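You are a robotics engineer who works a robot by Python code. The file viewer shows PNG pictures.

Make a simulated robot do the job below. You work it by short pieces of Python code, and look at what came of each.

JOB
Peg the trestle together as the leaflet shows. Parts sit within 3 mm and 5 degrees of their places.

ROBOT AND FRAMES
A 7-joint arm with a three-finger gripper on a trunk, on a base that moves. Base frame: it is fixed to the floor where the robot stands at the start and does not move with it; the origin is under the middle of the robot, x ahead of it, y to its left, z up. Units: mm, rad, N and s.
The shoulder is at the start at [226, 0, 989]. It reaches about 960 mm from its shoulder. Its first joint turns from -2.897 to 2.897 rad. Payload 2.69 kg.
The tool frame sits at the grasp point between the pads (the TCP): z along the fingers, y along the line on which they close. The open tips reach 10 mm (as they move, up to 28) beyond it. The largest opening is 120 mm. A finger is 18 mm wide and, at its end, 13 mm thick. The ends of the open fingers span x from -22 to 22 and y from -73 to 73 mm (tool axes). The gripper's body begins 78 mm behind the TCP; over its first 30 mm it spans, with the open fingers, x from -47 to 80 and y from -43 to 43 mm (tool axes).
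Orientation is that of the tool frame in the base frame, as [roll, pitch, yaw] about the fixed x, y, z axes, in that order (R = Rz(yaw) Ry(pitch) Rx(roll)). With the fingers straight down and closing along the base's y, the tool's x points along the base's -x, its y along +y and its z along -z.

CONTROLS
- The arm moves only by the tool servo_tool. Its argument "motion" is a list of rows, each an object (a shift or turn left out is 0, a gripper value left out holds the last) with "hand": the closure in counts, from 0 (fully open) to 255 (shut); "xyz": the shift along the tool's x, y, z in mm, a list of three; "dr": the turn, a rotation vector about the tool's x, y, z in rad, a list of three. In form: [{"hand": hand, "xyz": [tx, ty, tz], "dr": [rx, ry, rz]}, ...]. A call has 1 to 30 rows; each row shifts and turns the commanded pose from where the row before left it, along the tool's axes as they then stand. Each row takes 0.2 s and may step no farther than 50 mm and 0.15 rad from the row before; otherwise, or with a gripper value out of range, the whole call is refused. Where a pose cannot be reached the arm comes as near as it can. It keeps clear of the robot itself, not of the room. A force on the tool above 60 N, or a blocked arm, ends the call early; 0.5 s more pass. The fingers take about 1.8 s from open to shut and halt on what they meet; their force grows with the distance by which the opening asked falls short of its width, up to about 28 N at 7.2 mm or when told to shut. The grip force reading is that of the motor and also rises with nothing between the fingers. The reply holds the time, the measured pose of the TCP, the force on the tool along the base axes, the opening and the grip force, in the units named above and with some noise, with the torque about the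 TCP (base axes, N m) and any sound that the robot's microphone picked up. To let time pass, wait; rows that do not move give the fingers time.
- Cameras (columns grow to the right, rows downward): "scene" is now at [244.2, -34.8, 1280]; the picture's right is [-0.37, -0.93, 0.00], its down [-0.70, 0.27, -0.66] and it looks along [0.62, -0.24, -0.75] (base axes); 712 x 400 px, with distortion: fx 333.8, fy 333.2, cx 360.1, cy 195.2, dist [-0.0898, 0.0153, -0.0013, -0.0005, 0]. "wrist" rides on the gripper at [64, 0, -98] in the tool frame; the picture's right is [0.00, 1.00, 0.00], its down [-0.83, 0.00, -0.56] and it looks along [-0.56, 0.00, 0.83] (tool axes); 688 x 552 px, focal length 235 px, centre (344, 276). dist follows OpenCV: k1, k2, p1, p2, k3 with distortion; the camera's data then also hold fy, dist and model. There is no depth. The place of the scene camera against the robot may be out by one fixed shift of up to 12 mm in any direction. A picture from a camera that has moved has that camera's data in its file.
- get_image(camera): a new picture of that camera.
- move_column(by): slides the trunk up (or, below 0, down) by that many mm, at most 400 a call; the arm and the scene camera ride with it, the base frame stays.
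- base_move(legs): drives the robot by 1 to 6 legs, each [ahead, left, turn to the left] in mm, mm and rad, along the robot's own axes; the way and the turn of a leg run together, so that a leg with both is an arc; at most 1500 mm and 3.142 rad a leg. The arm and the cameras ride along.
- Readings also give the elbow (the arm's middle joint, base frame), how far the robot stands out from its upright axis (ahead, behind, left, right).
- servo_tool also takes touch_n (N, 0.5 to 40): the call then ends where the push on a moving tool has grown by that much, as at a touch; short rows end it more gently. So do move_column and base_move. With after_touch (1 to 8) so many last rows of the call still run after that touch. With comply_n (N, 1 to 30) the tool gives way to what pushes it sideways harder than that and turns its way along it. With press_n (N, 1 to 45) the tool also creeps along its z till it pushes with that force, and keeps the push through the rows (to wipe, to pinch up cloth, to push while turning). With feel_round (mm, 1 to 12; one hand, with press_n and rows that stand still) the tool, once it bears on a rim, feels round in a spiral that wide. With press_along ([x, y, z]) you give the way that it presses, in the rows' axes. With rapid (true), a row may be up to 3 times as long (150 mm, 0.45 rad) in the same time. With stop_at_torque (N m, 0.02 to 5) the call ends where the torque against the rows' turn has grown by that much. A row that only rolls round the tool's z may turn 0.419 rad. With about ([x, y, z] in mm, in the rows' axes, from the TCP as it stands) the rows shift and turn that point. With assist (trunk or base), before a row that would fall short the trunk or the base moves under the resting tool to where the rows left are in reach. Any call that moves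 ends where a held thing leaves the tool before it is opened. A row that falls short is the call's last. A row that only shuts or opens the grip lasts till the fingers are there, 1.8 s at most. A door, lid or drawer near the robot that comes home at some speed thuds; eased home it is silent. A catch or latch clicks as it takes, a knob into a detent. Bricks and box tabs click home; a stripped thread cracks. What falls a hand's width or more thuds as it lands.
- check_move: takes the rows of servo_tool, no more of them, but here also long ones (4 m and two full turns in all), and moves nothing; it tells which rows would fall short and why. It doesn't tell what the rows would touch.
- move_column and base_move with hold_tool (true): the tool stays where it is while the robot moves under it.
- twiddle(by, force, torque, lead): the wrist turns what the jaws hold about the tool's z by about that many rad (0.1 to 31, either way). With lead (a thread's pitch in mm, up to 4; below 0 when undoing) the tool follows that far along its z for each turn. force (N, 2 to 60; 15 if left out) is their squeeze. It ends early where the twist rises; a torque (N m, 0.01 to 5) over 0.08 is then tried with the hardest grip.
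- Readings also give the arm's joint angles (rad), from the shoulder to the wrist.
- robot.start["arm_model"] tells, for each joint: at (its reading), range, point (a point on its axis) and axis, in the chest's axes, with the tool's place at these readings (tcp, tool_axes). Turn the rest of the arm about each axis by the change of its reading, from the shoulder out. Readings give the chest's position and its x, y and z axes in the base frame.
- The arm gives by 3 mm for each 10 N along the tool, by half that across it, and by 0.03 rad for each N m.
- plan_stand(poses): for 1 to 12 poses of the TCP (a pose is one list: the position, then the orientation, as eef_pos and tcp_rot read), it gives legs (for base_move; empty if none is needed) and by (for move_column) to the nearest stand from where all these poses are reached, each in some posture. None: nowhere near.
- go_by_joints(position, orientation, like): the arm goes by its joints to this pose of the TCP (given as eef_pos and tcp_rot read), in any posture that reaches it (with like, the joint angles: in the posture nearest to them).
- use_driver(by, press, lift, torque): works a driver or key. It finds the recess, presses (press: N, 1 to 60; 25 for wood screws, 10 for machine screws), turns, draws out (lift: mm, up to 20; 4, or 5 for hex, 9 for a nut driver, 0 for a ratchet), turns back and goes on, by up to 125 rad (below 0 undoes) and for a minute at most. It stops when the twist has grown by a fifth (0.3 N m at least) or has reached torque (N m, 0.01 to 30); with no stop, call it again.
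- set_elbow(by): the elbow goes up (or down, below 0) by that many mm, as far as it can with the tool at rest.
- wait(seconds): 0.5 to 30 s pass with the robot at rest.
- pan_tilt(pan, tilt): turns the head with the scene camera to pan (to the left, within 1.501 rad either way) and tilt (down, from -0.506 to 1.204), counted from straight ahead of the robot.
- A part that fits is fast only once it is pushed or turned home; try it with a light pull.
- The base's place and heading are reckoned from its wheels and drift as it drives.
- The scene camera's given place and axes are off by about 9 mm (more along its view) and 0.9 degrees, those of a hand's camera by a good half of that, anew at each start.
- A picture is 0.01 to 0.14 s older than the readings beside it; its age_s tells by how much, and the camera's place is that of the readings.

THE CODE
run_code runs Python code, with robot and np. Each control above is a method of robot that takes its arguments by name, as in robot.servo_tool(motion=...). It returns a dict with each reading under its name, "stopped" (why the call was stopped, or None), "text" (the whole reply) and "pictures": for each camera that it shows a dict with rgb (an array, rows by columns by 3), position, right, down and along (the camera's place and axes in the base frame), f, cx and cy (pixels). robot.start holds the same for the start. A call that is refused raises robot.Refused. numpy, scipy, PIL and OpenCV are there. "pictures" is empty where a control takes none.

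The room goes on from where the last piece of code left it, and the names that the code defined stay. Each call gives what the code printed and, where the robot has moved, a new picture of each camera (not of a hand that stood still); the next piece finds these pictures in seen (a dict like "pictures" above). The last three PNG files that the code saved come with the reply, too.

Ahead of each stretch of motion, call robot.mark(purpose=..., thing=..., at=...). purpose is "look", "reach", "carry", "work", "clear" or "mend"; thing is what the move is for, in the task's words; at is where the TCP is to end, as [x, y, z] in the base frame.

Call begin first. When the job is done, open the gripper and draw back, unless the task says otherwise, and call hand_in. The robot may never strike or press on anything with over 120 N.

Request:
begin()

```text
The code runs in /workdir/runs/start0.
time_s: 0.0
eef_pos: [310.0, -421.2, 1028.4]
tcp_rot: [3.141, 0.0, 3.141]
contact_force: [1.2, -0.1, 0.1]
ft_torque: [0.0, -0.02, 0.0]
grip_width: 120.1
grip_force: 0.0
joint angles: [0.358, 2.016, 1.18, 1.77, 1.038, 1.824, 0.855]
elbow: [510.1, -140.8, 1160.0]
trunk travel left (down, up): [-566.0, 47.0]
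robot x, y, heading: [2.3, 3.0, 0.001]
stands out: [588.0, 306.0, 306.0, 504.0]
chest position: [125.9, -0.4, 989.2]
chest axes: [[1.0, 0.0, 0.0], [0.0, 1.0, 0.0], [0.0, 0.0, 1.0]]
head pan, tilt: [-0.375, 0.846]
at 0 s; pictures: scene, wrist
```

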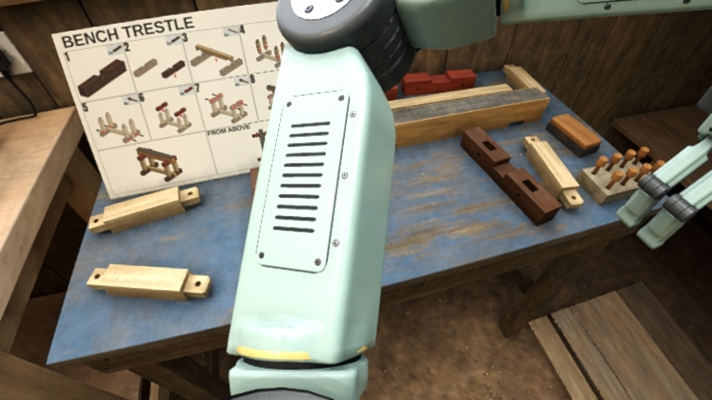

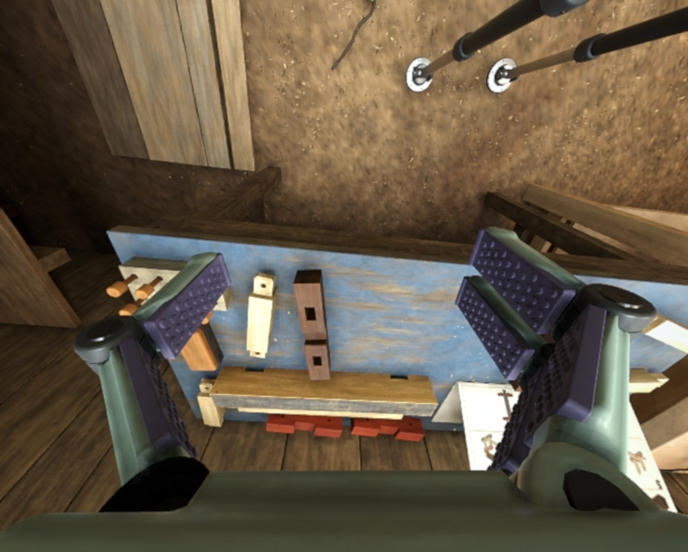

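```python
import numpy as np, cv2
from PIL import Image
s=robot.start
for k,v in s.items():
    if k not in('pictures','text'): print(k,v)
for c,p in s['pictures'].items():
    print(c,{k:v for k,v in p.items() if k!='rgb'})
print([m for m in dir(robot) if not m.startswith('_')])
def crop(p,x0,y0,x1,y1,sc,name):
    im=p['rgb'] if isinstance(p,dict) else p
    c=cv2.resize(np.ascontiguousarray(im[y0:y1,x0:x1]),None,fx=sc,fy=sc,interpolation=cv2.INTER_CUBIC)
    Image.fromarray(c).save(name)
crop(s['pictures']['scene'],40,0,300,210,5,'a.png')
crop(s['pictures']['scene'],380,50,712,250,4,'b.png')
crop(s['pictures']['wrist'],90,220,520,470,3,'c.png')
```

```text
stopped None
time_s 0.0
eef_pos [310.0, -421.2, 1028.4]
tcp_rot [3.141, 0.0, 3.141]
contact_force [1.2, -0.1, 0.1]
ft_torque [0.0, -0.02, 0.0]
grip_width 120.1
grip_force 0.0
joint angles [0.358, 2.016, 1.18, 1.77, 1.038, 1.824, 0.855]
elbow [510.1, -140.8, 1160.0]
trunk travel left (down, up) [-566.0, 47.0]
robot x, y, heading [2.3, 3.0, 0.001]
stands out [588.0, 306.0, 306.0, 504.0]
chest position [125.9, -0.4, 989.2]
chest axes [[1.0, 0.0, 0.0], [0.0, 1.0, 0.0], [0.0, 0.0, 1.0]]
head pan, tilt [-0.375, 0.846]
arm_model {'at': [0.35797, 2.01673, 1.18072, 1.76941, 1.03899, 1.82422, 0.85591], 'range': [[-2.86234, 2.86234], [-1.15192, 2.16421], [-2.56563, 2.56563], [0.03491, 2.56563], [-2.86234, 2.86234], [-2.00713, 2.00713], [-3.00197, 3.00197]], 'point': [[100.0, 0.0, 100.0], [100.0, 0.0, 0.0], [191.3, -34.1, 46.6], [387.4, -142.3, 167.4], [340.1, -243.1, 213.6], [184.6, -421.9, 275.1], [184.6, -421.9, 205.1]], 'axis': [[0.0, 0.0, -1.0], [-0.3504, -0.9366, 0.0], [0.845, -0.3162, 0.4313], [0.2403, -0.496, -0.8344], [-0.635, -0.7305, 0.2513], [0.7546, -0.6562, -0.0003], [-0.0006, -0.0002, -1.0]], 'slides': [False, False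, False, False, False, False, False], 'tcp': [184.5, -421.9, 39.7], 'tool_axes': [[-1.0, 0.0007, 0.0006], [0.0007, 1.0, -0.0002], [-0.0006, -0.0002, -1.0]]}
scene {'position': array([ 244.2,  -34.8, 1280. ]), 'right': array([-0.3669, -0.9302,  0.    ]), 'down': array([-0.6964,  0.2747, -0.663 ]), 'along': array([ 0.6167, -0.2433, -0.7487]), 'f': 333.8, 'cx': 360.1, 'cy': 195.2, 'fy': 333.2, 'dist': array([-0.0898,  0.0153, -0.0013, -0.0005,  0.    ]), 'model': 'radial', 'age_s': 0.039}
wrist {'position': array([ 246.4, -420.9, 1127.2]), 'right': array([-0.0041,  1.    , -0.0017]), 'down': array([0.8309, 0.0044, 0.5565]), 'along': array([ 0.5565,  0.0009, -0.8309]), 'f': 234.7, 'cx': 344.0, 'cy': 276.0, 'age_s': 0.02}
['Refused', 'start']
at 0 s; pictures: a.png, b.png, c.png
```

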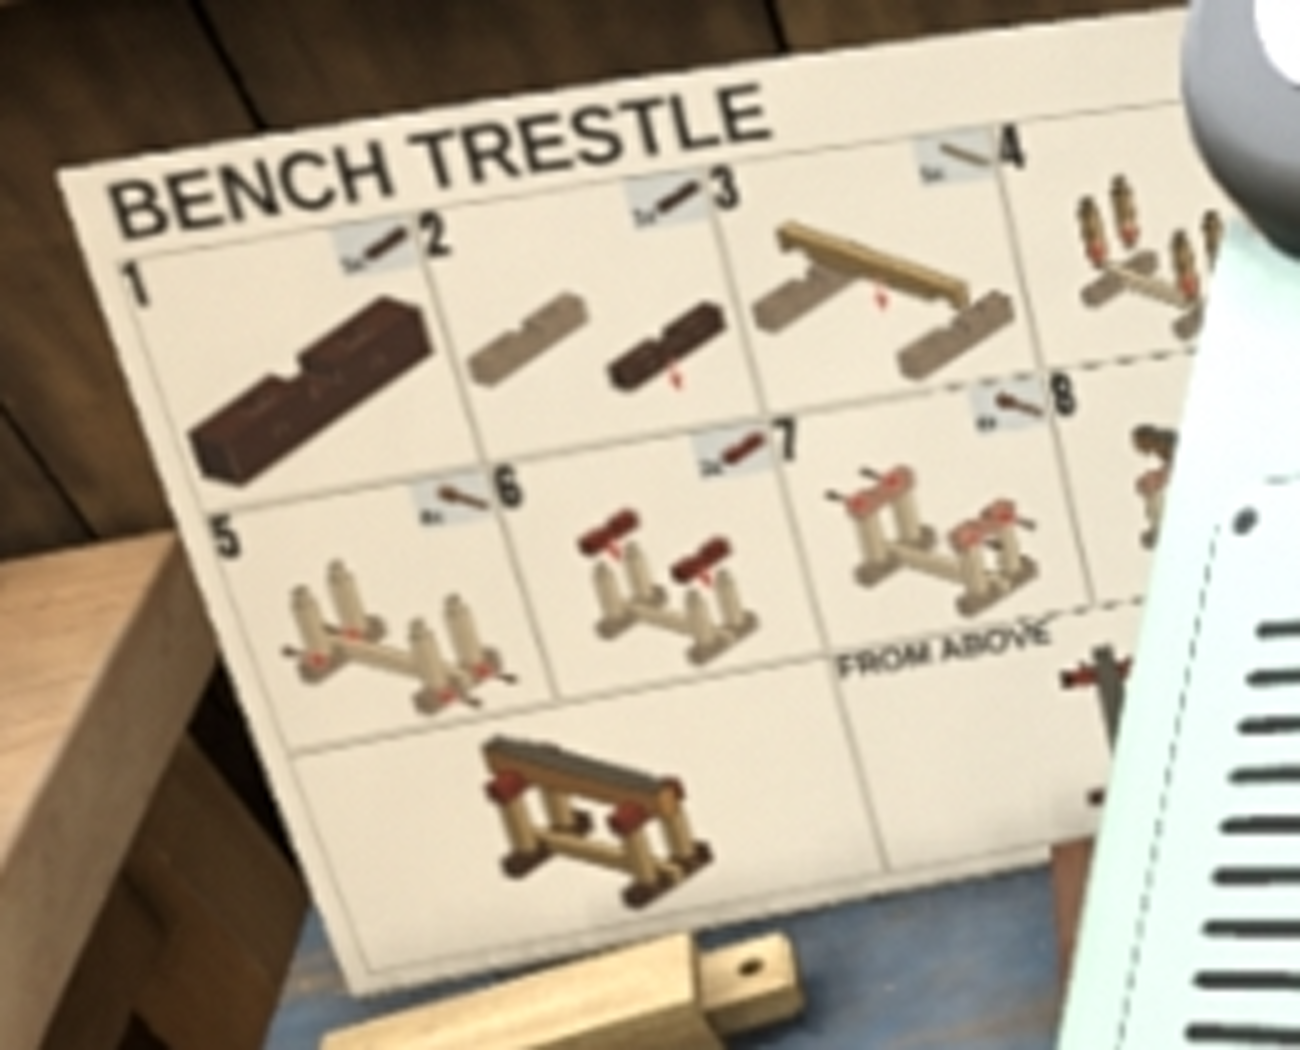

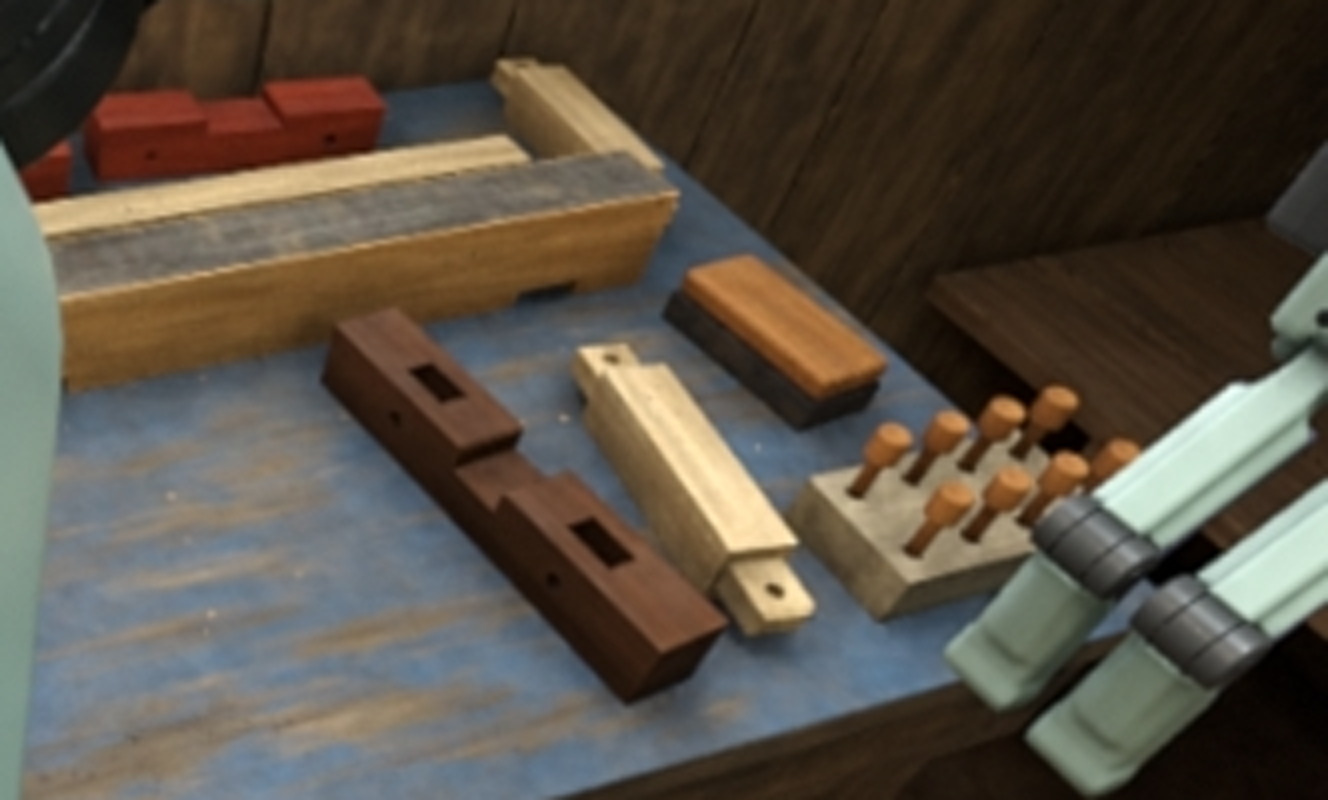

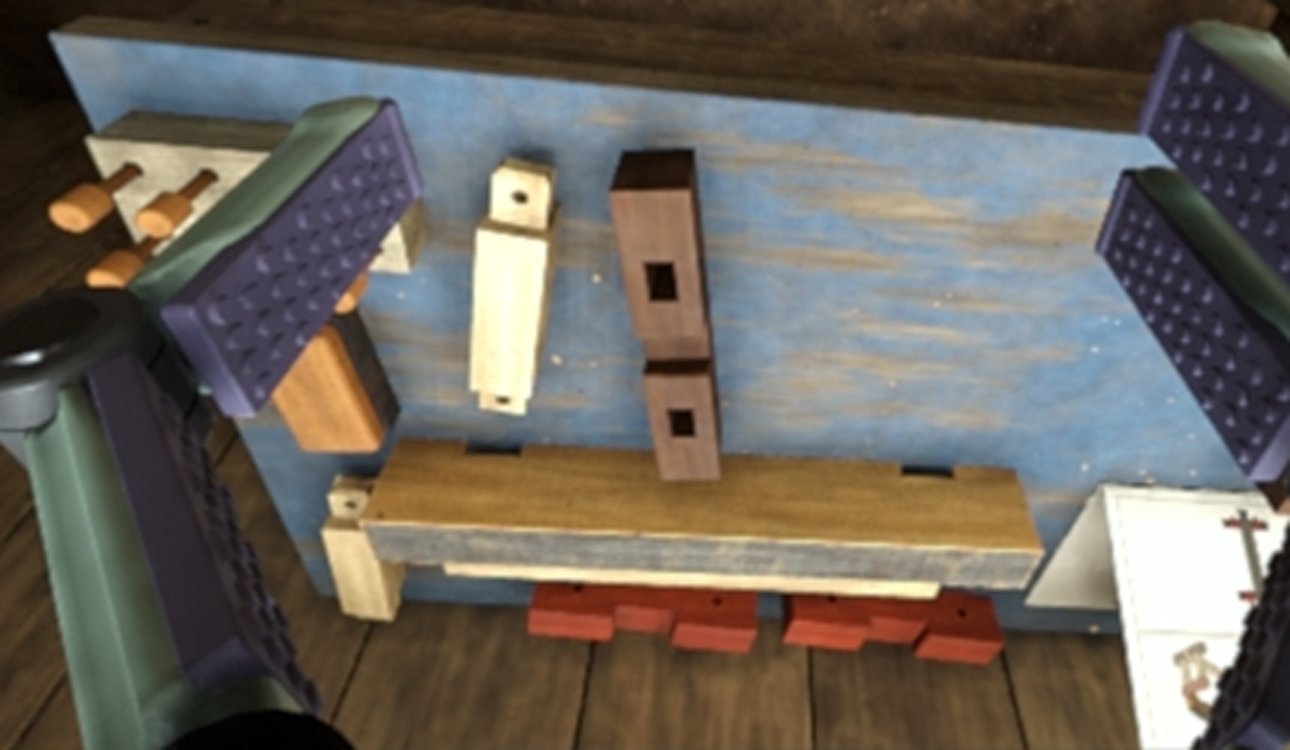

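```python
from scipy.spatial.transform import Rotation as Rot
from scipy.optimize import least_squares
np.set_printoptions(precision=3,suppress=True,linewidth=160)
def Kof(p): return np.array([[p['f'],0,p['cx']],[0,p.get('fy',p['f']),p['cy']],[0,0,1.]])
def Rof(p):
    M=np.array([p['right'],p['down'],p['along']]).T
    u,_,vt=np.linalg.svd(M); return u@vt
def Dof(p): return np.array(p.get('dist',np.zeros(5)),float)
def ray(p,u,v):
    xy=cv2.undistortPointsIter(np.array([[[u,v]]],float),Kof(p),Dof(p),None,None,(3,50,1e-9))[0,0]
    d=Rof(p)@np.array([xy[0],xy[1],1.]); return np.array(p['position'],float),d/np.linalg.norm(d)
def proj(p,X):
    X=np.atleast_2d(np.array(X,float)); Xc=(X-p['position'])@Rof(p)
    return cv2.projectPoints(Xc,np.zeros(3),np.zeros(3),Kof(p),Dof(p))[0][:,0]
def onz(p,u,v,z):
    o,d=ray(p,u,v); return o+d*(z-o[2])/d[2]
def tri(*obs):
    A=np.zeros((3,3));b=np.zeros(3);rs=[]
    for p,u,v in obs:
        o,d=ray(p,u,v);M=np.eye(3)-np.outer(d,d);A+=M;b+=M@o;rs.append((o,M))
    X=np.linalg.solve(A,b);return X,np.array([np.linalg.norm(M@(X-o)) for o,M in rs])
S0=s['pictures']['scene'];W0=s['pictures']['wrist']
def sb(x,y): return (S0,380+(x+.5)/4-.5,50+(y+.5)/4-.5)
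def wc(x,y): return (W0,90+(x+.5)/3-.5,220+(y+.5)/3-.5)
for n,a,b in [('mort near',(602,542),(661,281)),('mort far',(436,382),(682,423)),('leg hole near',(775,591),(519,197)),('leg hole far',(611,358),(502,401)),('foot bottom near left',(628,702),(694,150)),('foot top near left',(660,655),(692,188)),('foot top near right',(727,622),(611,190)),('foot top far left',(335,325),(719,478)),('beam top right',(678,193),(362,520)),('beam bottom right',(640,281),(400,440))]:
    print(n,*tri(sb(*a),wc(*b)))
```

```text
mort near [ 511.019 -476.005  843.38 ] [0.774 0.774]
mort far [ 634.322 -472.053  842.849] [0.756 0.756]
leg hole near [ 464.117 -548.173  829.542] [0.049 0.049]
leg hole far [ 628.106 -589.963  830.602] [0.217 0.217]
foot bottom near left [ 450.196 -458.005  805.674] [0.522 0.522]
foot top near left [ 448.87  -455.82   842.631] [0.304 0.304]
foot top near right [ 450.577 -496.202  843.589] [1.107 1.107]
foot top far left [ 694.341 -450.019  842.441] [0.359 0.359]
beam top right [ 699.596 -684.888  870.851] [0.926 0.926]
beam bottom right [ 698.166 -684.746  810.658] [0.154 0.154]
at 0 s; pictures: none, as the robot has not moved
```

```python
def ortho(p,z,x0,x1,y0,y1,sc=1.0,grid=50):
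    # picture: up = +x, left = +y
    xs=np.arange(x1,x0,-1/sc); ys=np.arange(y1,y0,-1/sc)
    X,Y=np.meshgrid(xs,ys,indexing='ij'); P=np.stack([X,Y,np.full_like(X,z)],-1).reshape(-1,3)
    Xc=(P-p['position'])@Rof(p); zz=np.maximum(Xc[:,2],1e-3); a=Xc[:,0]/zz;b=Xc[:,1]/zz
    k=Dof(p); r2=a*a+b*b; f=1+k[0]*r2+k[1]*r2*r2+k[4]*r2**3
    ad=a*f+2*k[2]*a*b+k[3]*(r2+2*a*a); bd=b*f+k[2]*(r2+2*b*b)+2*k[3]*a*b
    K=Kof(p); u=(K[0,0]*ad+K[0,2]); v=(K[1,1]*bd+K[1,2]); u[Xc[:,2]<1]=-99
    im=cv2.remap(np.ascontiguousarray(p['rgb']),u.reshape(X.shape).astype(np.float32),v.reshape(X.shape).astype(np.float32),cv2.INTER_CUBIC)
    if grid:
        for x in np.arange(np.ceil(x0/grid)*grid,x1,grid):
            r=int(round((x1-x)*sc)); cv2.putText(im,str(int(x)),(0,r+4),0,0.45,(255,255,0),1)
            for y in np.arange(np.ceil(y0/grid)*grid,y1,grid):
                c=int(round((y1-y)*sc)); cv2.drawMarker(im,(c,r),(0,255,0),cv2.MARKER_CROSS,5,1)
        for y in np.arange(np.ceil(y0/grid)*grid,y1,grid):
            c=int(round((y1-y)*sc)); cv2.putText(im,str(int(y)),(c-18,12),0,0.4,(255,255,0),1)
    return im
def save(im,n): Image.fromarray(im).save(n)
save(ortho(S0,805,300,1000,-850,450,1.1),'a.png'); save(ortho(W0,805,300,1000,-850,450,1.1),'b.png')
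AM=s['arm_model']; Q0=np.array(AM['at']); QR=np.array(AM['range'])
def fk(q,chest=np.array([125.9,-0.4,989.2]),yaw=0.):
    R=np.eye(3);t=np.zeros(3);pts=[];axs=[]
    for i in range(7):
        a=np.array(AM['axis'][i]);a=a/np.linalg.norm(a);pt=np.array(AM['point'][i])
        pts.append(R@pt+t);axs.append(R@a)
        Ri=Rot.from_rotvec(a*(q[i]-Q0[i])).as_matrix()
        t=t+R@(pt-Ri@pt);R=R@Ri
    Rz=Rot.from_euler('z',yaw).as_matrix()
    return Rz@(R@np.array(AM['tcp'])+t)+chest, Rz@R@np.array(AM['tool_axes']).T, np.array(pts)@Rz.T+chest, np.array(axs)@Rz.T
print(fk(Q0)); print(fk(np.zeros(7)))
```

```text
(array([ 310.4, -422.3, 1028.9]), array([[-1.   ,  0.001, -0.001],
       [ 0.001,  1.   , -0.   ],
       [ 0.001, -0.   , -1.   ]]), array([[ 225.9,   -0.4, 1089.2],
       [ 225.9,   -0.4,  989.2],
       [ 317.2,  -34.5, 1035.8],
       [ 513.3, -142.7, 1156.6],
       [ 466. , -243.5, 1202.8],
       [ 310.5, -422.3, 1264.3],
       [ 310.5, -422.3, 1194.3]]), array([[ 0.   ,  0.   , -1.   ],
       [-0.35 , -0.937,  0.   ],
       [ 0.845, -0.316,  0.431],
       [ 0.24 , -0.496, -0.834],
       [-0.635, -0.73 ,  0.251],
       [ 0.755, -0.656, -0.   ],
       [-0.001, -0.   , -1.   ]]))
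(array([225.916,  -0.395,  33.671]), array([[-1., -0., -0.],
       [-0.,  1.,  0.],
       [ 0.,  0., -1.]]), array([[ 225.9  ,   -0.4  , 1089.2  ],
       [ 225.9  ,   -0.4  ,  989.2  ],
       [ 225.908,   -0.347,  881.172],
       [ 261.171,   -0.352,  629.157],
       [ 225.901,   -0.442,  513.881],
       [ 225.893,   -0.411,  269.071],
       [ 225.927,   -0.432,  199.071]]), array([[ 0.,  0., -1.],
       [-0., -1.,  0.],
       [-0., -0., -1.],
       [ 0., -1.,  0.],
       [-0., -0., -1.],
       [ 0., -1., -0.],
       [-0.,  0., -1.]]))
at 0 s; pictures: a.png, b.png
```

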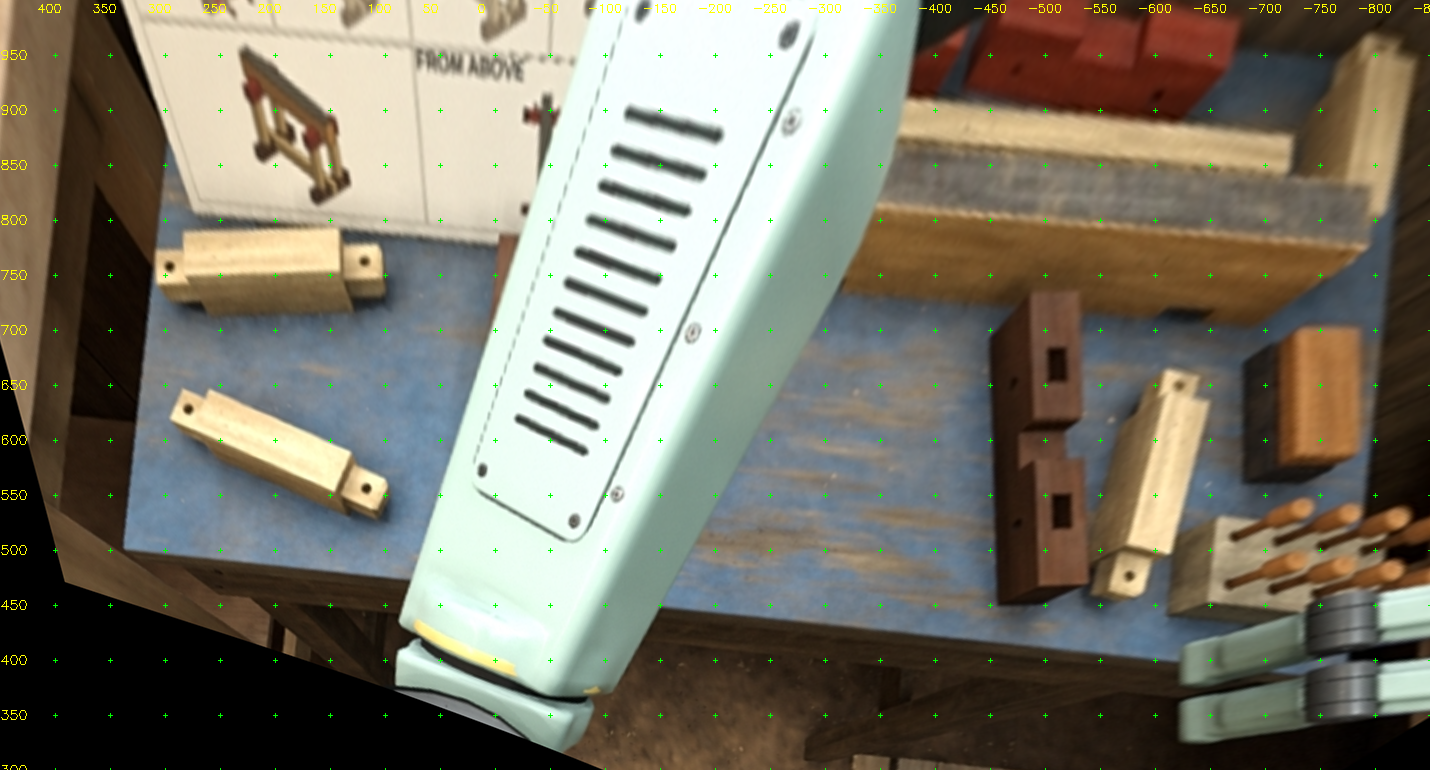

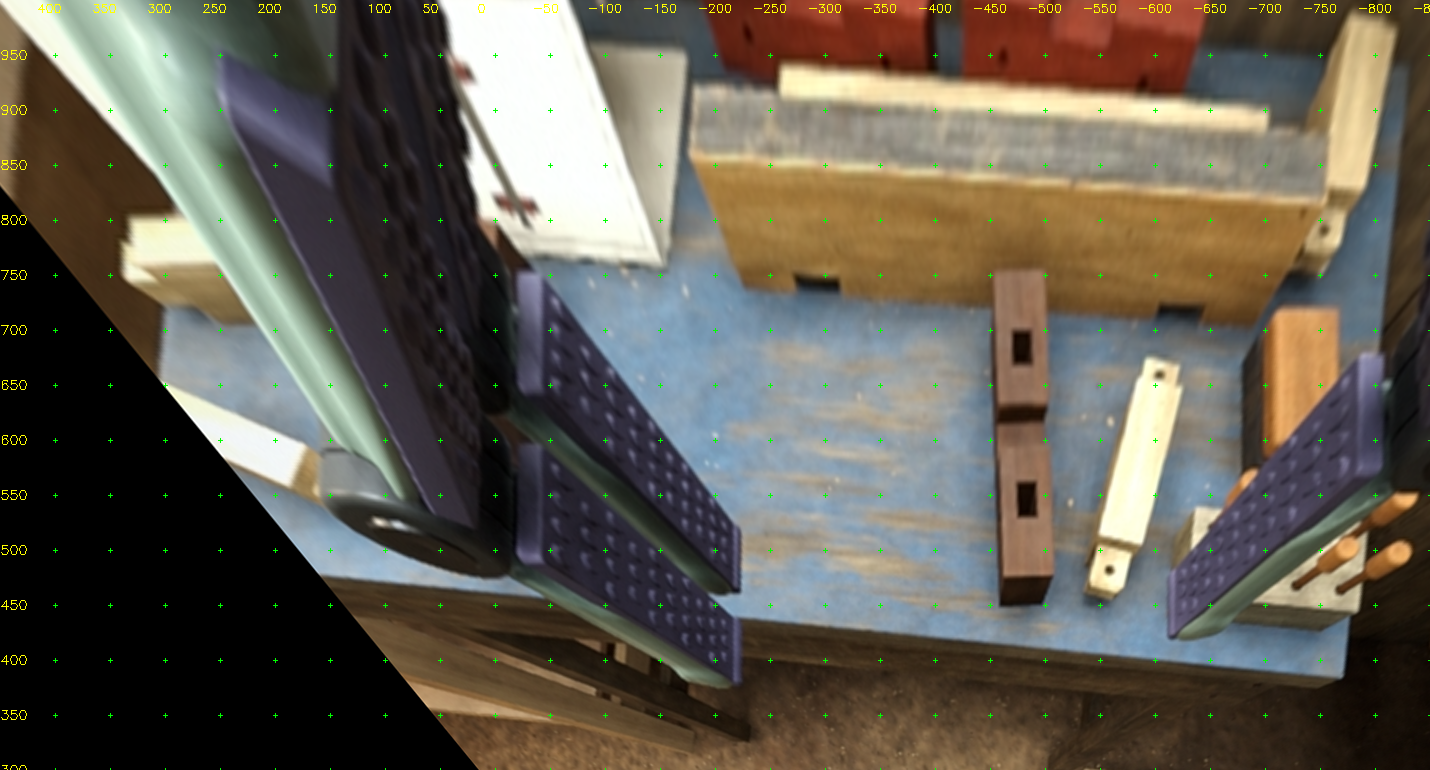

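```python
print('board',onz(W0,253,170,0),onz(W0,108,153,0),onz(W0,240,0,0),onz(S0,530,322,0),onz(S0,642,283,0),onz(S0,575,399,0))
print(tri((S0,530,322),(W0,253,170)),tri((S0,642,283),(W0,108,153)))
print('poles',onz(W0,418,75,0),onz(W0,502,75,0))
print('table leg', onz(S0,510,335,0), onz(W0,272,170,0), onz(W0,490,195,0))
print('table corners',onz(S0,47,364,805),onz(W0,107,231,805))
crop(W0,300,0,688,280,3,'a.png')
crop(S0,400,200,712,400,4,'b.png')
```

```text
board [ 436.947 -826.136    0.   ] [  372.313 -1433.599     0.   ] [ -71.566 -760.597    0.   ] [ 429.808 -828.17     0.   ] [  359.993 -1414.899     0.   ] [ 138.575 -798.273    0.   ]
(array([ 431.377, -821.028,   12.687]), array([3.393, 3.393])) (array([  374.085, -1502.093,   -78.629]), array([7.051, 7.051]))
poles [ 111.631 -151.65     0.   ] [110.421 156.517   0.   ]
table leg [ 419.908 -722.011    0.   ] [ 436.575 -741.723    0.   ] [540.493 263.186   0.   ]
table corners [500.68  335.981 805.   ] [ 384.577 -768.544  805.   ]
at 0 s; pictures: a.png, b.png
```

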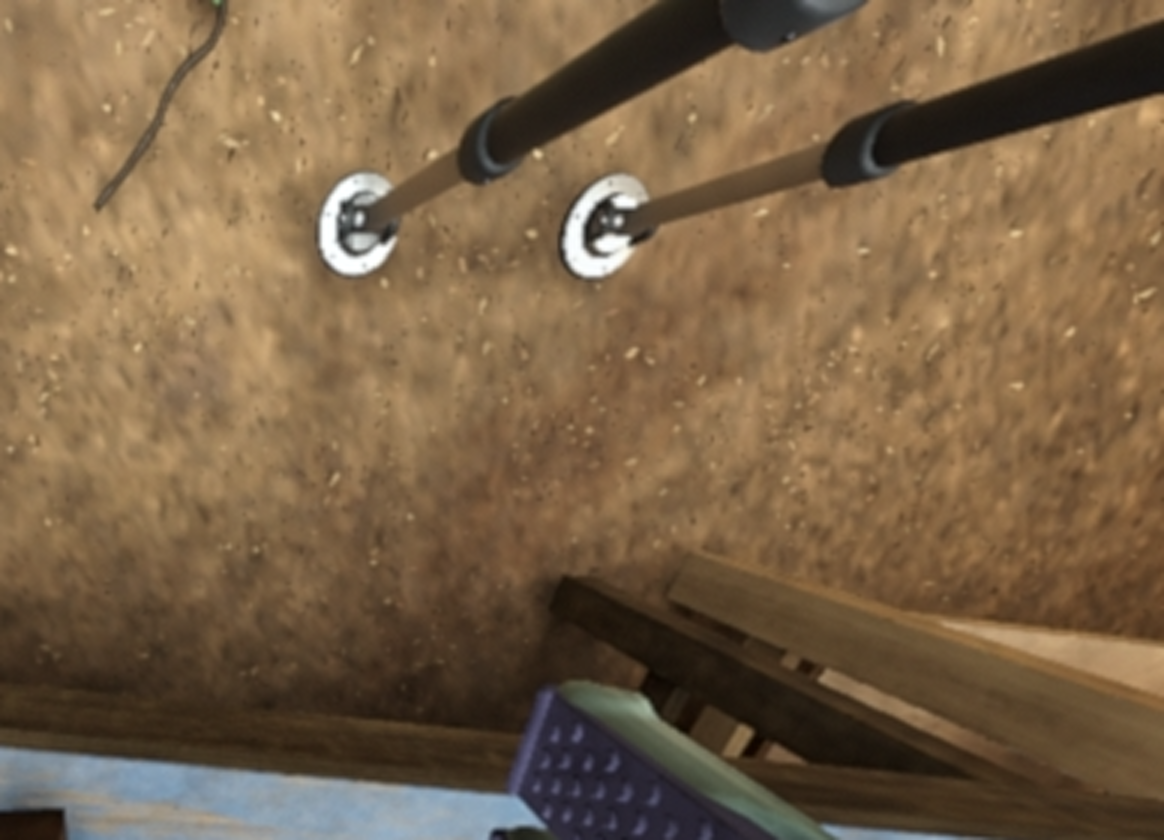

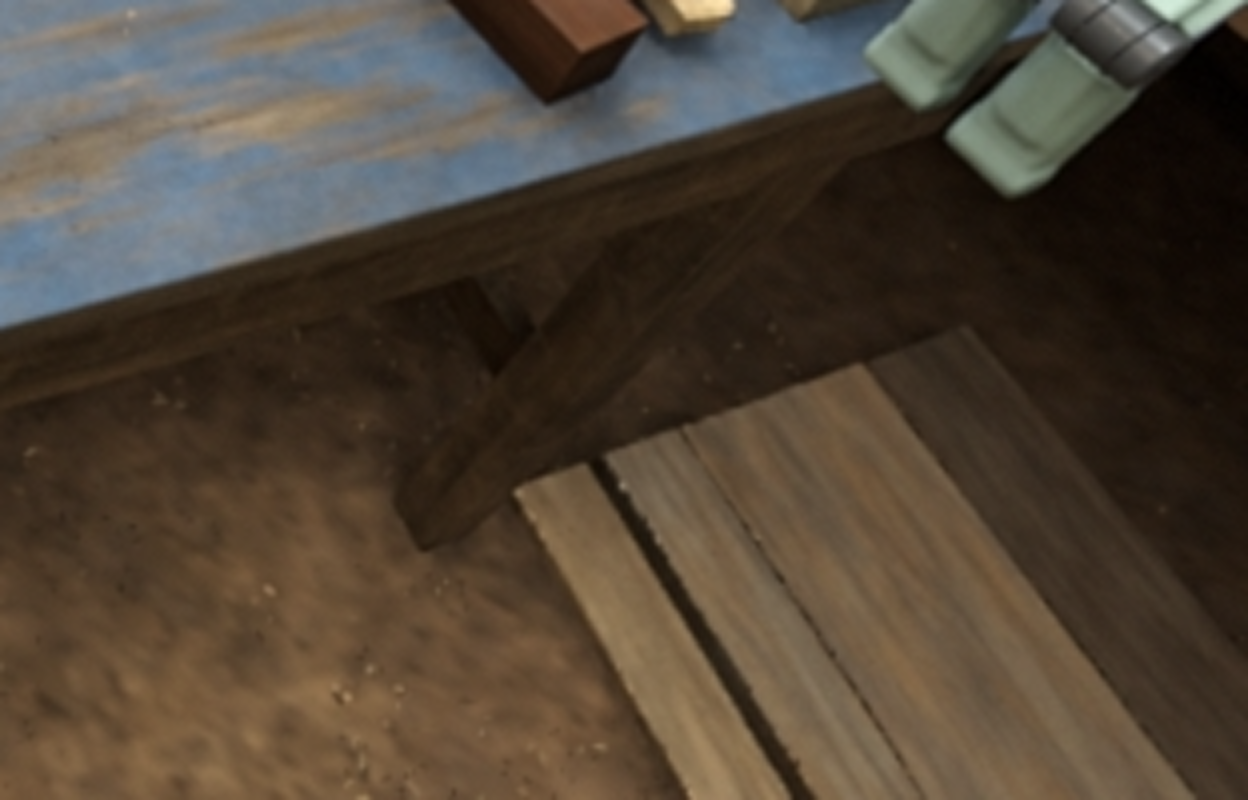

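```python
def show(r):
    print({k:r[k] for k in ['stopped','time_s','eef_pos','tcp_rot','contact_force','ft_torque','grip_width','grip_force','joint angles','elbow','chest position','robot x, y, heading'] if k in r})
    ex=[l for l in r['text'].split('\n') if l.split(':')[0] not in r]
    if ex: print('   >>',ex)
robot.mark(purpose='look',thing='leaflet and parts of the trestle',at=[330,-671,1028])
r=robot.base_move(legs=[[20,-250,0]]);show(r)
r=robot.pan_tilt(pan=0.35,tilt=0.70);show(r)
print(r['text'])
```

```text
{'stopped': "stopped in leg 1: the robot was blocked (the scanner: something stands in the base's way); the commanded pose is now the measured one", 'time_s': 6.5, 'eef_pos': [328.2, -633.4, 1028.9], 'tcp_rot': [-3.141, 0.0, 3.138], 'contact_force': [0.5, -0.7, -0.7], 'ft_torque': [0.02, 0.02, -0.02], 'grip_width': 120.1, 'grip_force': 0.1, 'joint angles': [0.358, 2.016, 1.18, 1.77, 1.038, 1.824, 0.855], 'elbow': [530.8, -354.6, 1155.7], 'chest position': [144.2, -211.3, 989.0], 'robot x, y, heading': [17.5, -210.2, -0.001]}
{'stopped': None, 'time_s': 7.9, 'eef_pos': [328.2, -633.4, 1028.9], 'tcp_rot': [-3.141, 0.0, 3.138], 'contact_force': [0.0, 0.3, -0.4], 'ft_torque': [0.02, 0.03, -0.04], 'grip_width': 120.1, 'grip_force': 0.1, 'joint angles': [0.358, 2.016, 1.18, 1.77, 1.038, 1.824, 0.855], 'elbow': [530.8, -354.6, 1155.7], 'chest position': [144.2, -211.3, 989.0], 'robot x, y, heading': [17.5, -210.2, -0.001]}
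time_s: 7.9
eef_pos: [328.2, -633.4, 1028.9]
tcp_rot: [-3.141, 0.0, 3.138]
contact_force: [0.0, 0.3, -0.4]
ft_torque: [0.02, 0.03, -0.04]
grip_width: 120.1
grip_force: 0.1
joint angles: [0.358, 2.016, 1.18, 1.77, 1.038, 1.824, 0.855]
elbow: [530.8, -354.6, 1155.7]
trunk travel left (down, up): [-566.0, 47.0]
robot x, y, heading: [17.5, -210.2, -0.001]
stands out: [588.0, 306.0, 306.0, 504.0]
chest position: [144.2, -211.3, 989.0]
chest axes: [[1.0, -0.0021, 0.0], [0.0021, 1.0, 0.0], [0.0, 0.0, 1.0]]
head pan, tilt: [0.349, 0.7]
stops so far: 1
at 8 s; pictures: scene, wrist
```

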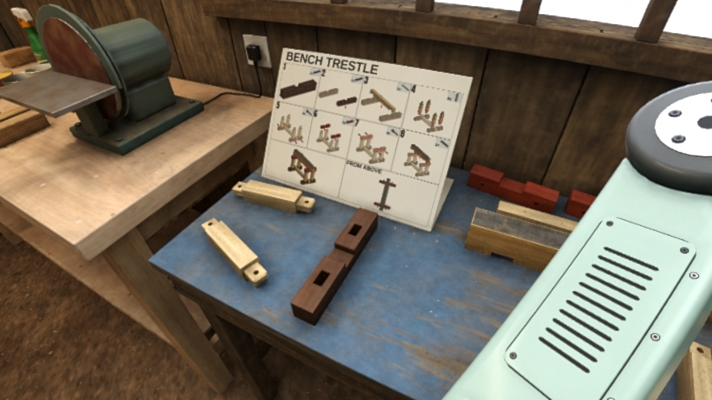

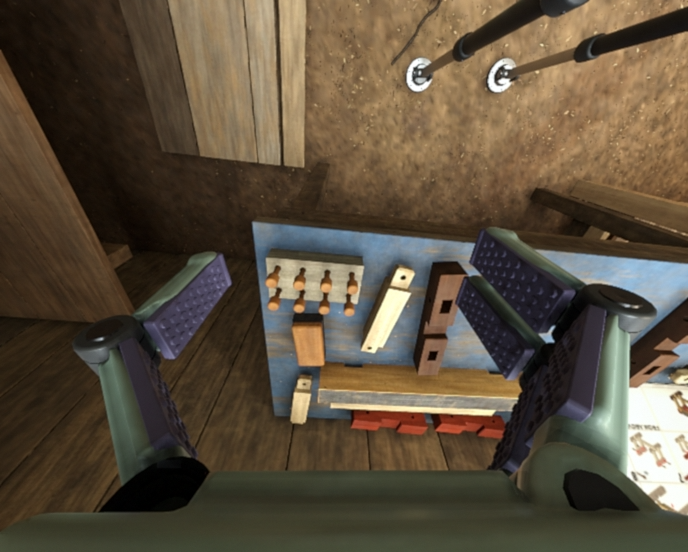

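```python
def avg(cam,n=6):
    ps=[robot.get_image(camera=cam)['pictures'][cam] for i in range(n)]
    p=dict(ps[0]); p['rgb']=np.clip(np.mean([q['rgb'].astype(float) for q in ps],0)+.5,0,255).astype(np.uint8)
    for k in ['position','right','down','along']: p[k]=np.mean([q[k] for q in ps],0)
    return p
S1=avg('scene',8);W1=avg('wrist',6)
print({k:v for k,v in S1.items() if k!='rgb'});print({k:v for k,v in W1.items() if k!='rgb'})
crop(S1,255,40,485,240,6,'a.png')
crop(S1,190,160,600,340,3.5,'b.png')
crop(W1,240,210,520,440,5,'c.png')
```

```text
{'position': array([ 272.1, -175.7, 1294.6]), 'right': array([ 0.341, -0.94 ,  0.   ]), 'down': array([-0.605, -0.219, -0.765]), 'along': array([ 0.719,  0.261, -0.644]), 'f': 333.8, 'cx': 360.1, 'cy': 195.2, 'fy': 333.2, 'dist': array([-0.09 ,  0.015, -0.001, -0.001,  0.   ]), 'model': 'radial', 'age_s': 0.021}
{'position': array([ 265.1, -632.6, 1127.9]), 'right': array([-0.002,  1.   , -0.   ]), 'down': array([0.832, 0.001, 0.555]), 'along': array([ 0.555,  0.001, -0.832]), 'f': 234.7, 'cx': 344.0, 'cy': 276.0, 'age_s': 0.034}
at 8 s; pictures: a.png, b.png, c.png
```

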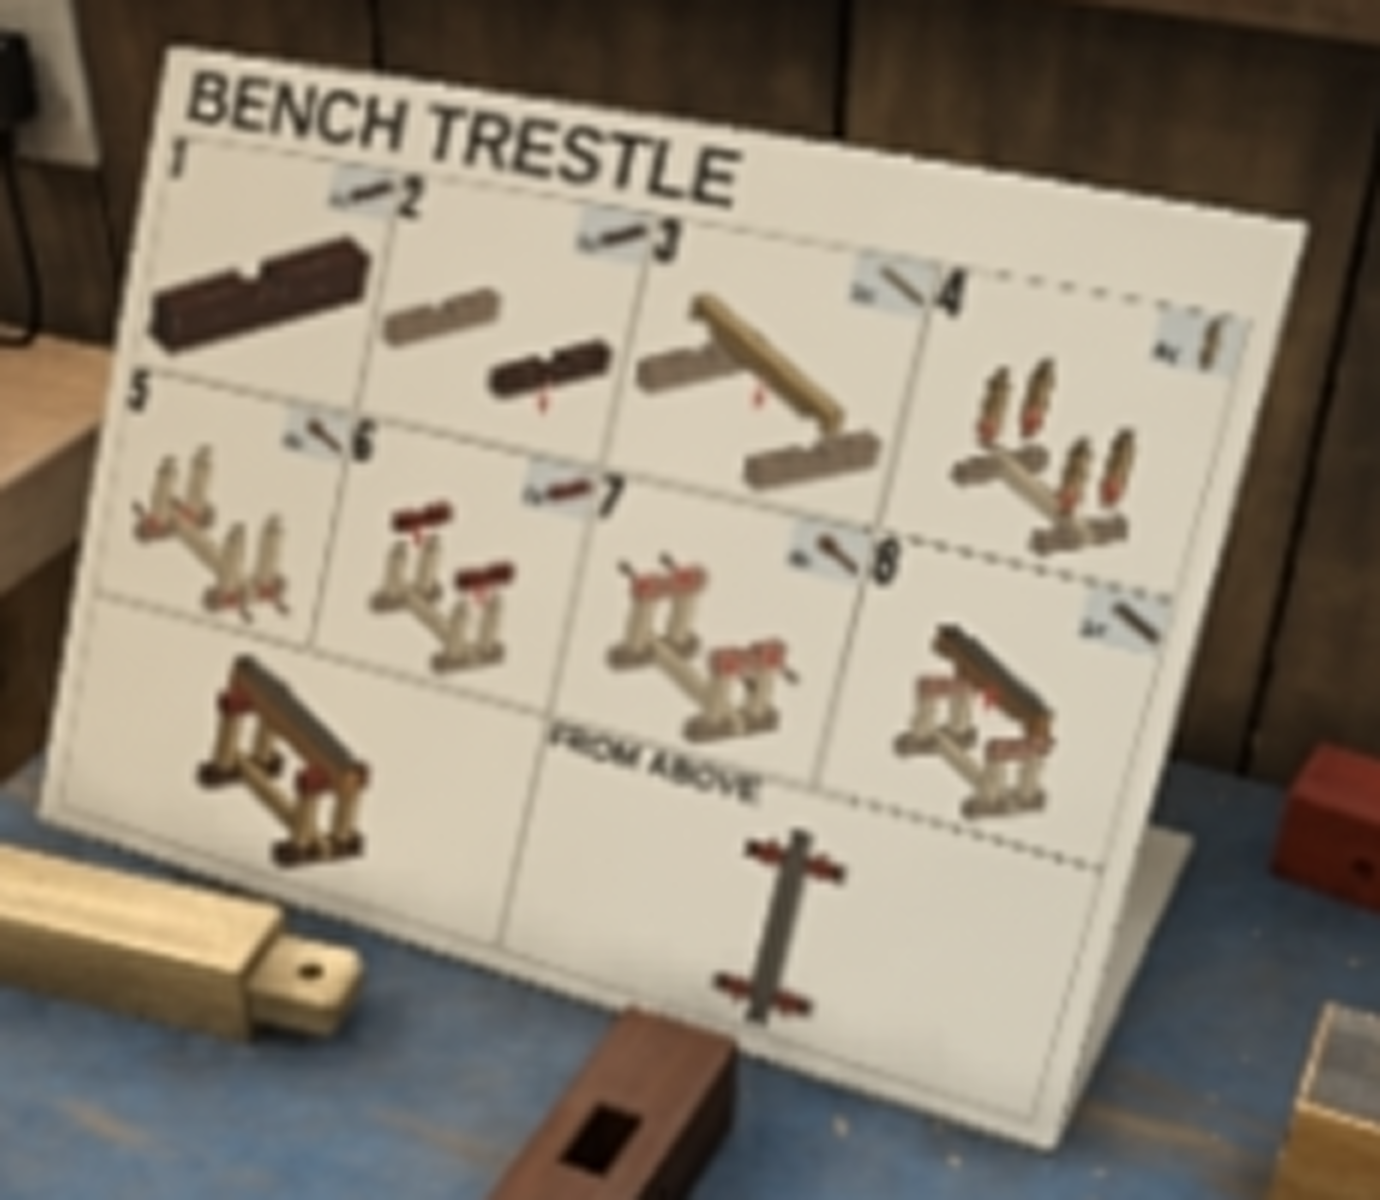

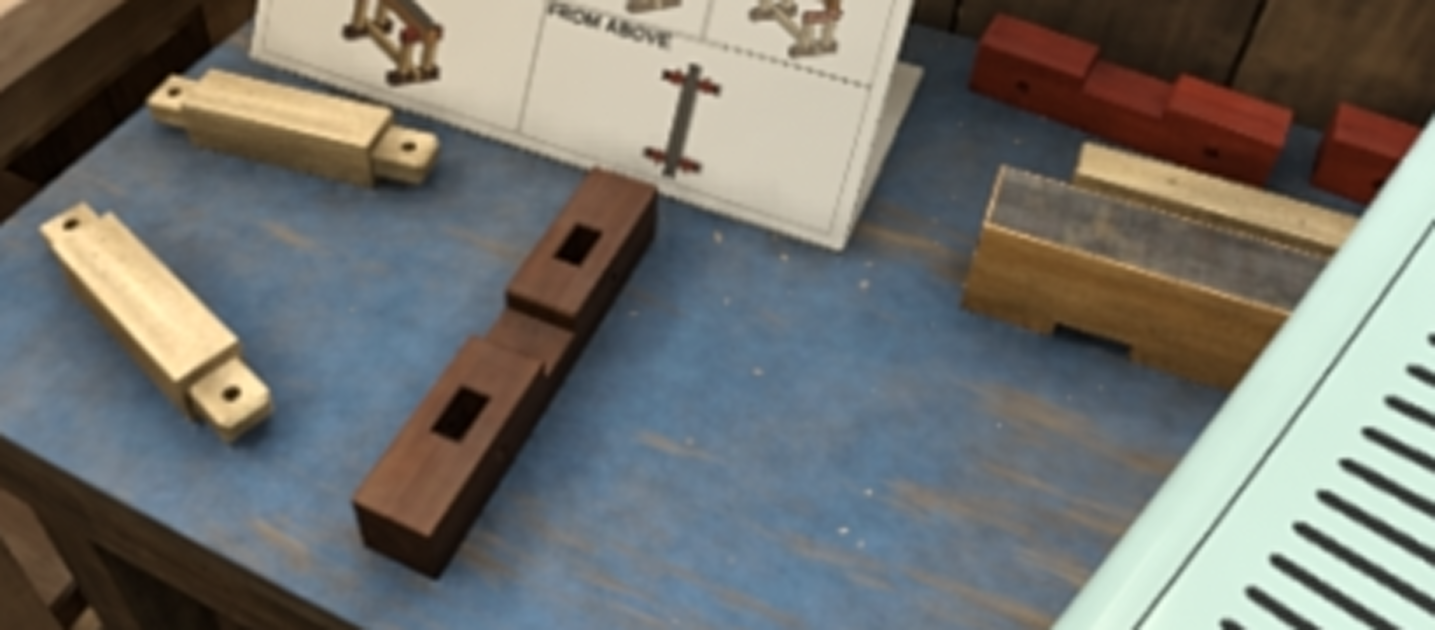

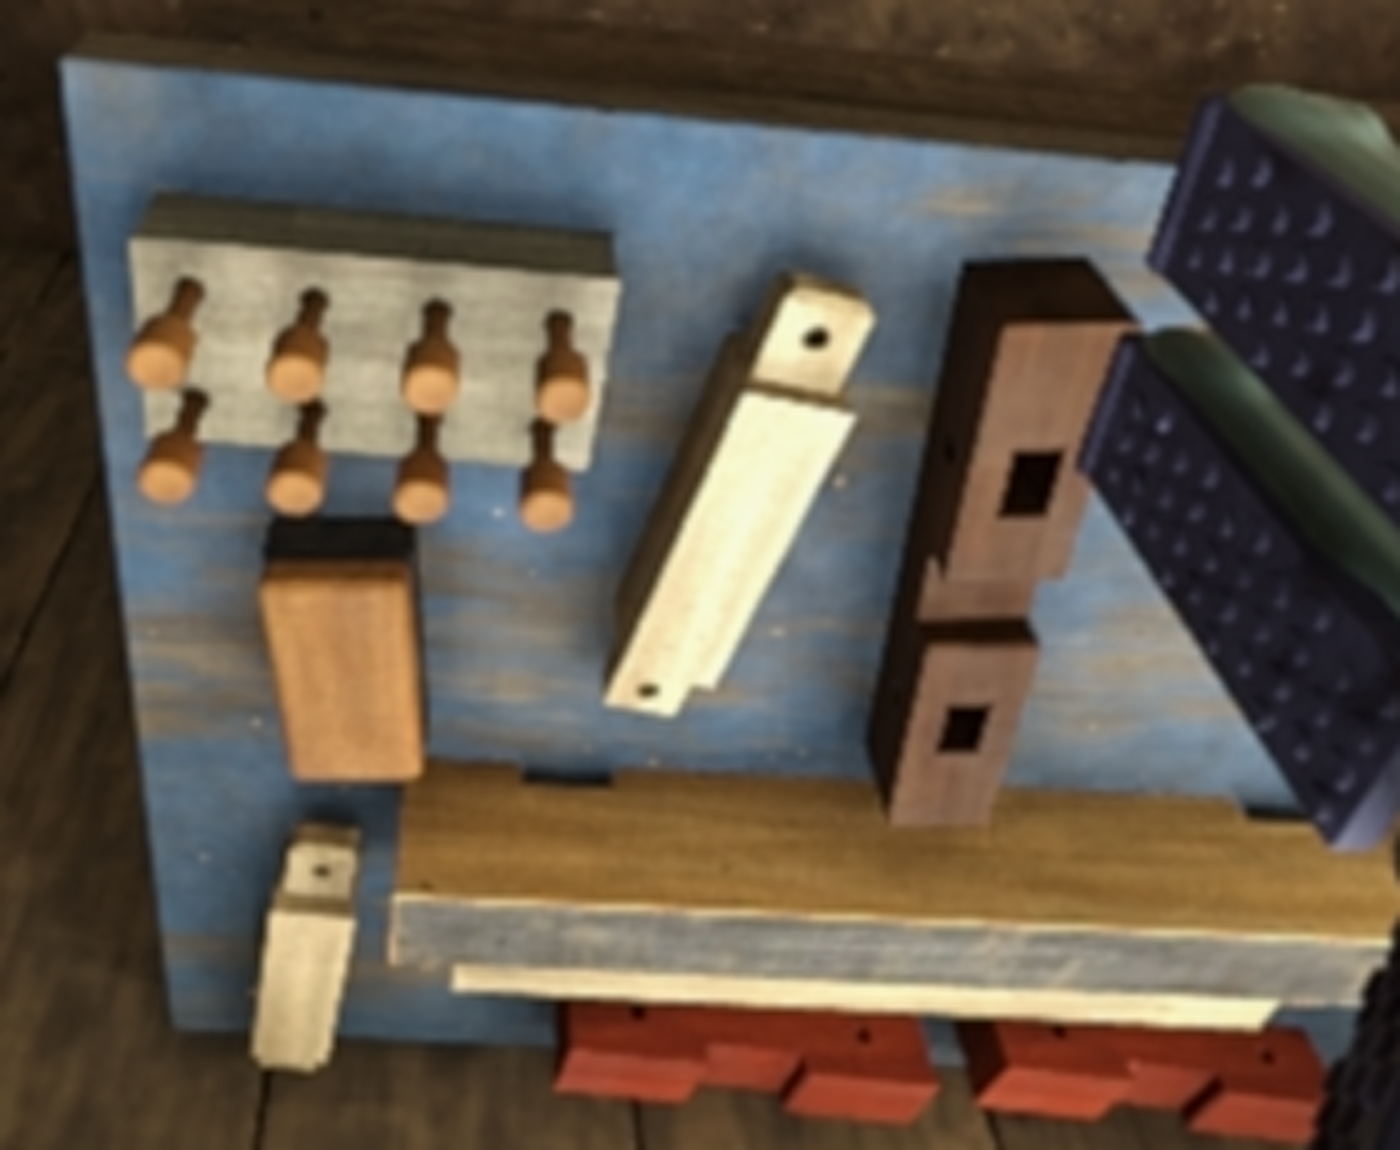

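```python
def s1(x,y): return (S1,190+(x+.5)/3.5-.5,160+(y+.5)/3.5-.5)
def w1(x,y): return (W1,240+(x+.5)/5-.5,210+(y+.5)/5-.5)
T=lambda n,*o: print(n,*tri(*o))
T('mort near',sb(602,542),wc(661,281),w1(1030,484))
T('mort far',sb(436,382),wc(682,423),w1(962,729))
T('leg3 hole near',sb(775,591),wc(519,197),w1(816,338))
T('leg3 hole far',sb(611,358),wc(502,401),w1(648,690))
T('leg4 hole near',wc(350,504),w1(321,871))
T('table corner',wc(50,34),w1(60,57))
T('table back corner',wc(318,594),w1(172,1030))
T('foot top near right',sb(727,622),wc(611,190),w1(1002,324))
T('foot top far left',sb(335,325),wc(719,478),w1(990,824))
T('foot top far right',sb(397,308),wc(662,478),w1(892,824))
T('beam top right front',sb(678,193),wc(362,520),w1(394,895))
T('beam top right back',sb(628,151),wc(380,560),w1(392,962))
T('beam top left front',s1(986,223),wc(1044,551))
T('beam top left back',s1(1003,167),wc(1027,588))
T('beam bot left front',s1(963,305),wc(1014,469))
T('str top right back',sb(507,134),wc(443,574),w1(453,990))
T('str top left back',s1(1086,142),wc(936,598),w1(1260,1030))
T('bearerR top right back',sb(360,76),wc(527,633),w1(555,1089))
T('bearerR top left back',sb(100,94),wc(750,652),w1(922,1122))
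T('bearerR hole r',sb(331,138),wc(578,588),w1(638,1013))
T('bearerR hole l',sb(151,155),wc(717,601),w1(864,1035))
T('bearerL hole r',s1(1211,152),wc(832,599),w1(1059,1032))
T('bearerL hole l',s1(1021,87),wc(961,612),w1(1267,1056))
T('bearerL top left back',s1(998,15),wc(987,663),w1(1308,1142))
T('block top fl',sb(905,585),w1(621,279))
T('block top bl',sb(809,478),w1(587,471))
T('block top fr',wc(85,137),w1(130,238))
pegw=[(563,400),(432,390),(297,378),(155,367),(546,511),(421,501),(295,492),(166,481)]
pegs=[(957,494),(1012,480),(1068,466),(1122,452),(891,436),(949,423),(1006,410),(1060,398)]
for a,b in zip(pegs,pegw): T('peg',sb(*a),w1(*b))
T('leg2 hole r',(S0,197,284),s1(231,394));T('leg2 hole l',(S0,97,277),s1(70,223))
T('leg1 hole r',(S0,189.6,193),s1(408,147));T('leg1 hole l',(S0,96.3,221),s1(173,92))
for n,q in [('mortL near',(460,413)),('mortL far',(578,245)),('tnl',(354,504)),('tnr',(429,537)),('tfl',(597,169)),('tfr',(657,188))]: print(n,onz(*s1(*q),843))
print(onz(*s1(437,578),805),onz(*s1(846,249),805),onz(*s1(252,57),805))
```

```text
mort near [ 508.736 -473.644  846.956] [1.076 2.16  1.341]
mort far [ 630.532 -469.464  846.222] [1.434 2.169 1.356]
leg3 hole near [ 461.931 -544.611  834.036] [1.07  1.985 1.388]
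leg3 hole far [ 623.576 -585.674  834.589] [1.362 2.069 1.295]
leg4 hole near [ 730.669 -716.93   840.871] [0.404 0.404]
table corner [ 382.257 -761.329  812.813] [0.949 0.949]
table back corner [ 912.633 -815.476  817.756] [0.734 0.734]
foot top near right [ 449.697 -494.838  845.612] [0.994 1.658 0.781]
foot top far left [ 688.742 -446.819  846.779] [1.555 2.875 1.912]
foot top far right [ 688.199 -485.947  847.472] [1.689 2.528 1.675]
beam top right front [ 696.602 -681.861  872.673] [1.442 1.224 0.837]
beam top right back [ 743.229 -684.58   873.718] [0.842 0.428 0.573]
beam top left front [ 746.639 -220.998  864.052] [0.339 0.339]
beam top left back [ 789.769 -225.136  868.366] [0.274 0.274]
beam bot left front [ 747.743 -222.573  799.105] [0.277 0.277]
str top right back [ 818.056 -665.756  846.778] [2.155 3.655 2.385]
str top left back [ 861.495 -274.968  842.388] [0.7   1.56  0.964]
bearerR top right back [ 913.372 -617.155  847.71 ] [1.993 3.559 2.626]
bearerR top left back [ 933.659 -428.787  855.283] [4.124 2.168 2.64 ]
bearerR hole r [ 878.55  -574.661  827.787] [1.851 1.999 1.916]
bearerR hole l [ 906.299 -456.213  824.684] [1.559 2.901 2.227]
bearerL hole r [ 901.922 -355.711  824.481] [1.254 2.585 1.512]
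bearerL hole l [ 932.121 -236.609  821.617] [1.408 3.107 1.838]
bearerL top left back [ 974.325 -212.228  845.749] [1.211 2.69  1.736]
block top fl [ 439.888 -603.649  837.058] [0.66 0.66]
block top bl [ 509.961 -611.331  840.015] [0.512 0.512]
block top fr [ 421.427 -740.272  844.274] [1.685 1.685]
peg [ 452.733 -621.335  878.292] [0.494 0.494]
peg [ 449.372 -655.984  878.292] [0.593 0.593]
peg [ 445.101 -691.071  879.019] [0.509 0.509]
peg [ 441.469 -727.514  879.19 ] [0.551 0.551]
peg [ 494.086 -625.319  876.699] [0.174 0.174]
peg [ 489.62  -660.847  877.52 ] [0.164 0.164]
peg [ 484.74  -695.779  879.214] [0.219 0.219]
peg [ 480.152 -730.946  880.021] [0.148 0.148]
leg2 hole r [535.003 108.197 834.853] [0.758 0.758]
leg2 hole l [599.576 256.575 838.609] [0.427 0.427]
leg1 hole r [724.977 107.764 838.634] [0.839 0.839]
leg1 hole l [716.846 269.369 841.544] [0.21 0.21]
mortL near [558.006  -4.286 843.   ]
mortL far [678.936 -17.627 843.   ]
tnl [497.633  18.865 843.   ]
tnr [494.643 -18.975 843.   ]
tfl [739.384  -6.545 843.   ]
tfr [735.897 -43.819 843.   ]
[495.939 -18.198 805.   ] [ 762.716 -151.854  805.   ] [805.857 276.061 805.   ]
at 8 s; pictures: none, as the robot has not moved
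```

```python
rs=[robot.get_image(camera='wrist') for i in range(10)]
print(rs[0].keys()); print(rs[0]['text'])
for k in ['position','right','down','along']: print(k,np.array([q['pictures']['wrist'][k] for q in rs]).std(0)*1000)
for k in ['eef_pos','tcp_rot']:
    if k in rs[0]: print(np.array([q[k] for q in rs]))
a=np.array([q['pictures']['wrist']['rgb'] for q in rs]).astype(float); print('img noise',a.std(0).mean())
print(repr(rs[0]['pictures']['wrist']['right'].tolist()))
import os; print(os.cpu_count())
```

```text
dict_keys(['stopped', 'text', 'taken', 'pictures'])
taken
position [0. 0. 0.]
right [0. 0. 0.]
down [0. 0. 0.]
along [0. 0. 0.]
img noise 5.884883444889993
[-0.0018, 1.0, -0.0001]
2
at 8 s; pictures: none, as the robot has not moved
```

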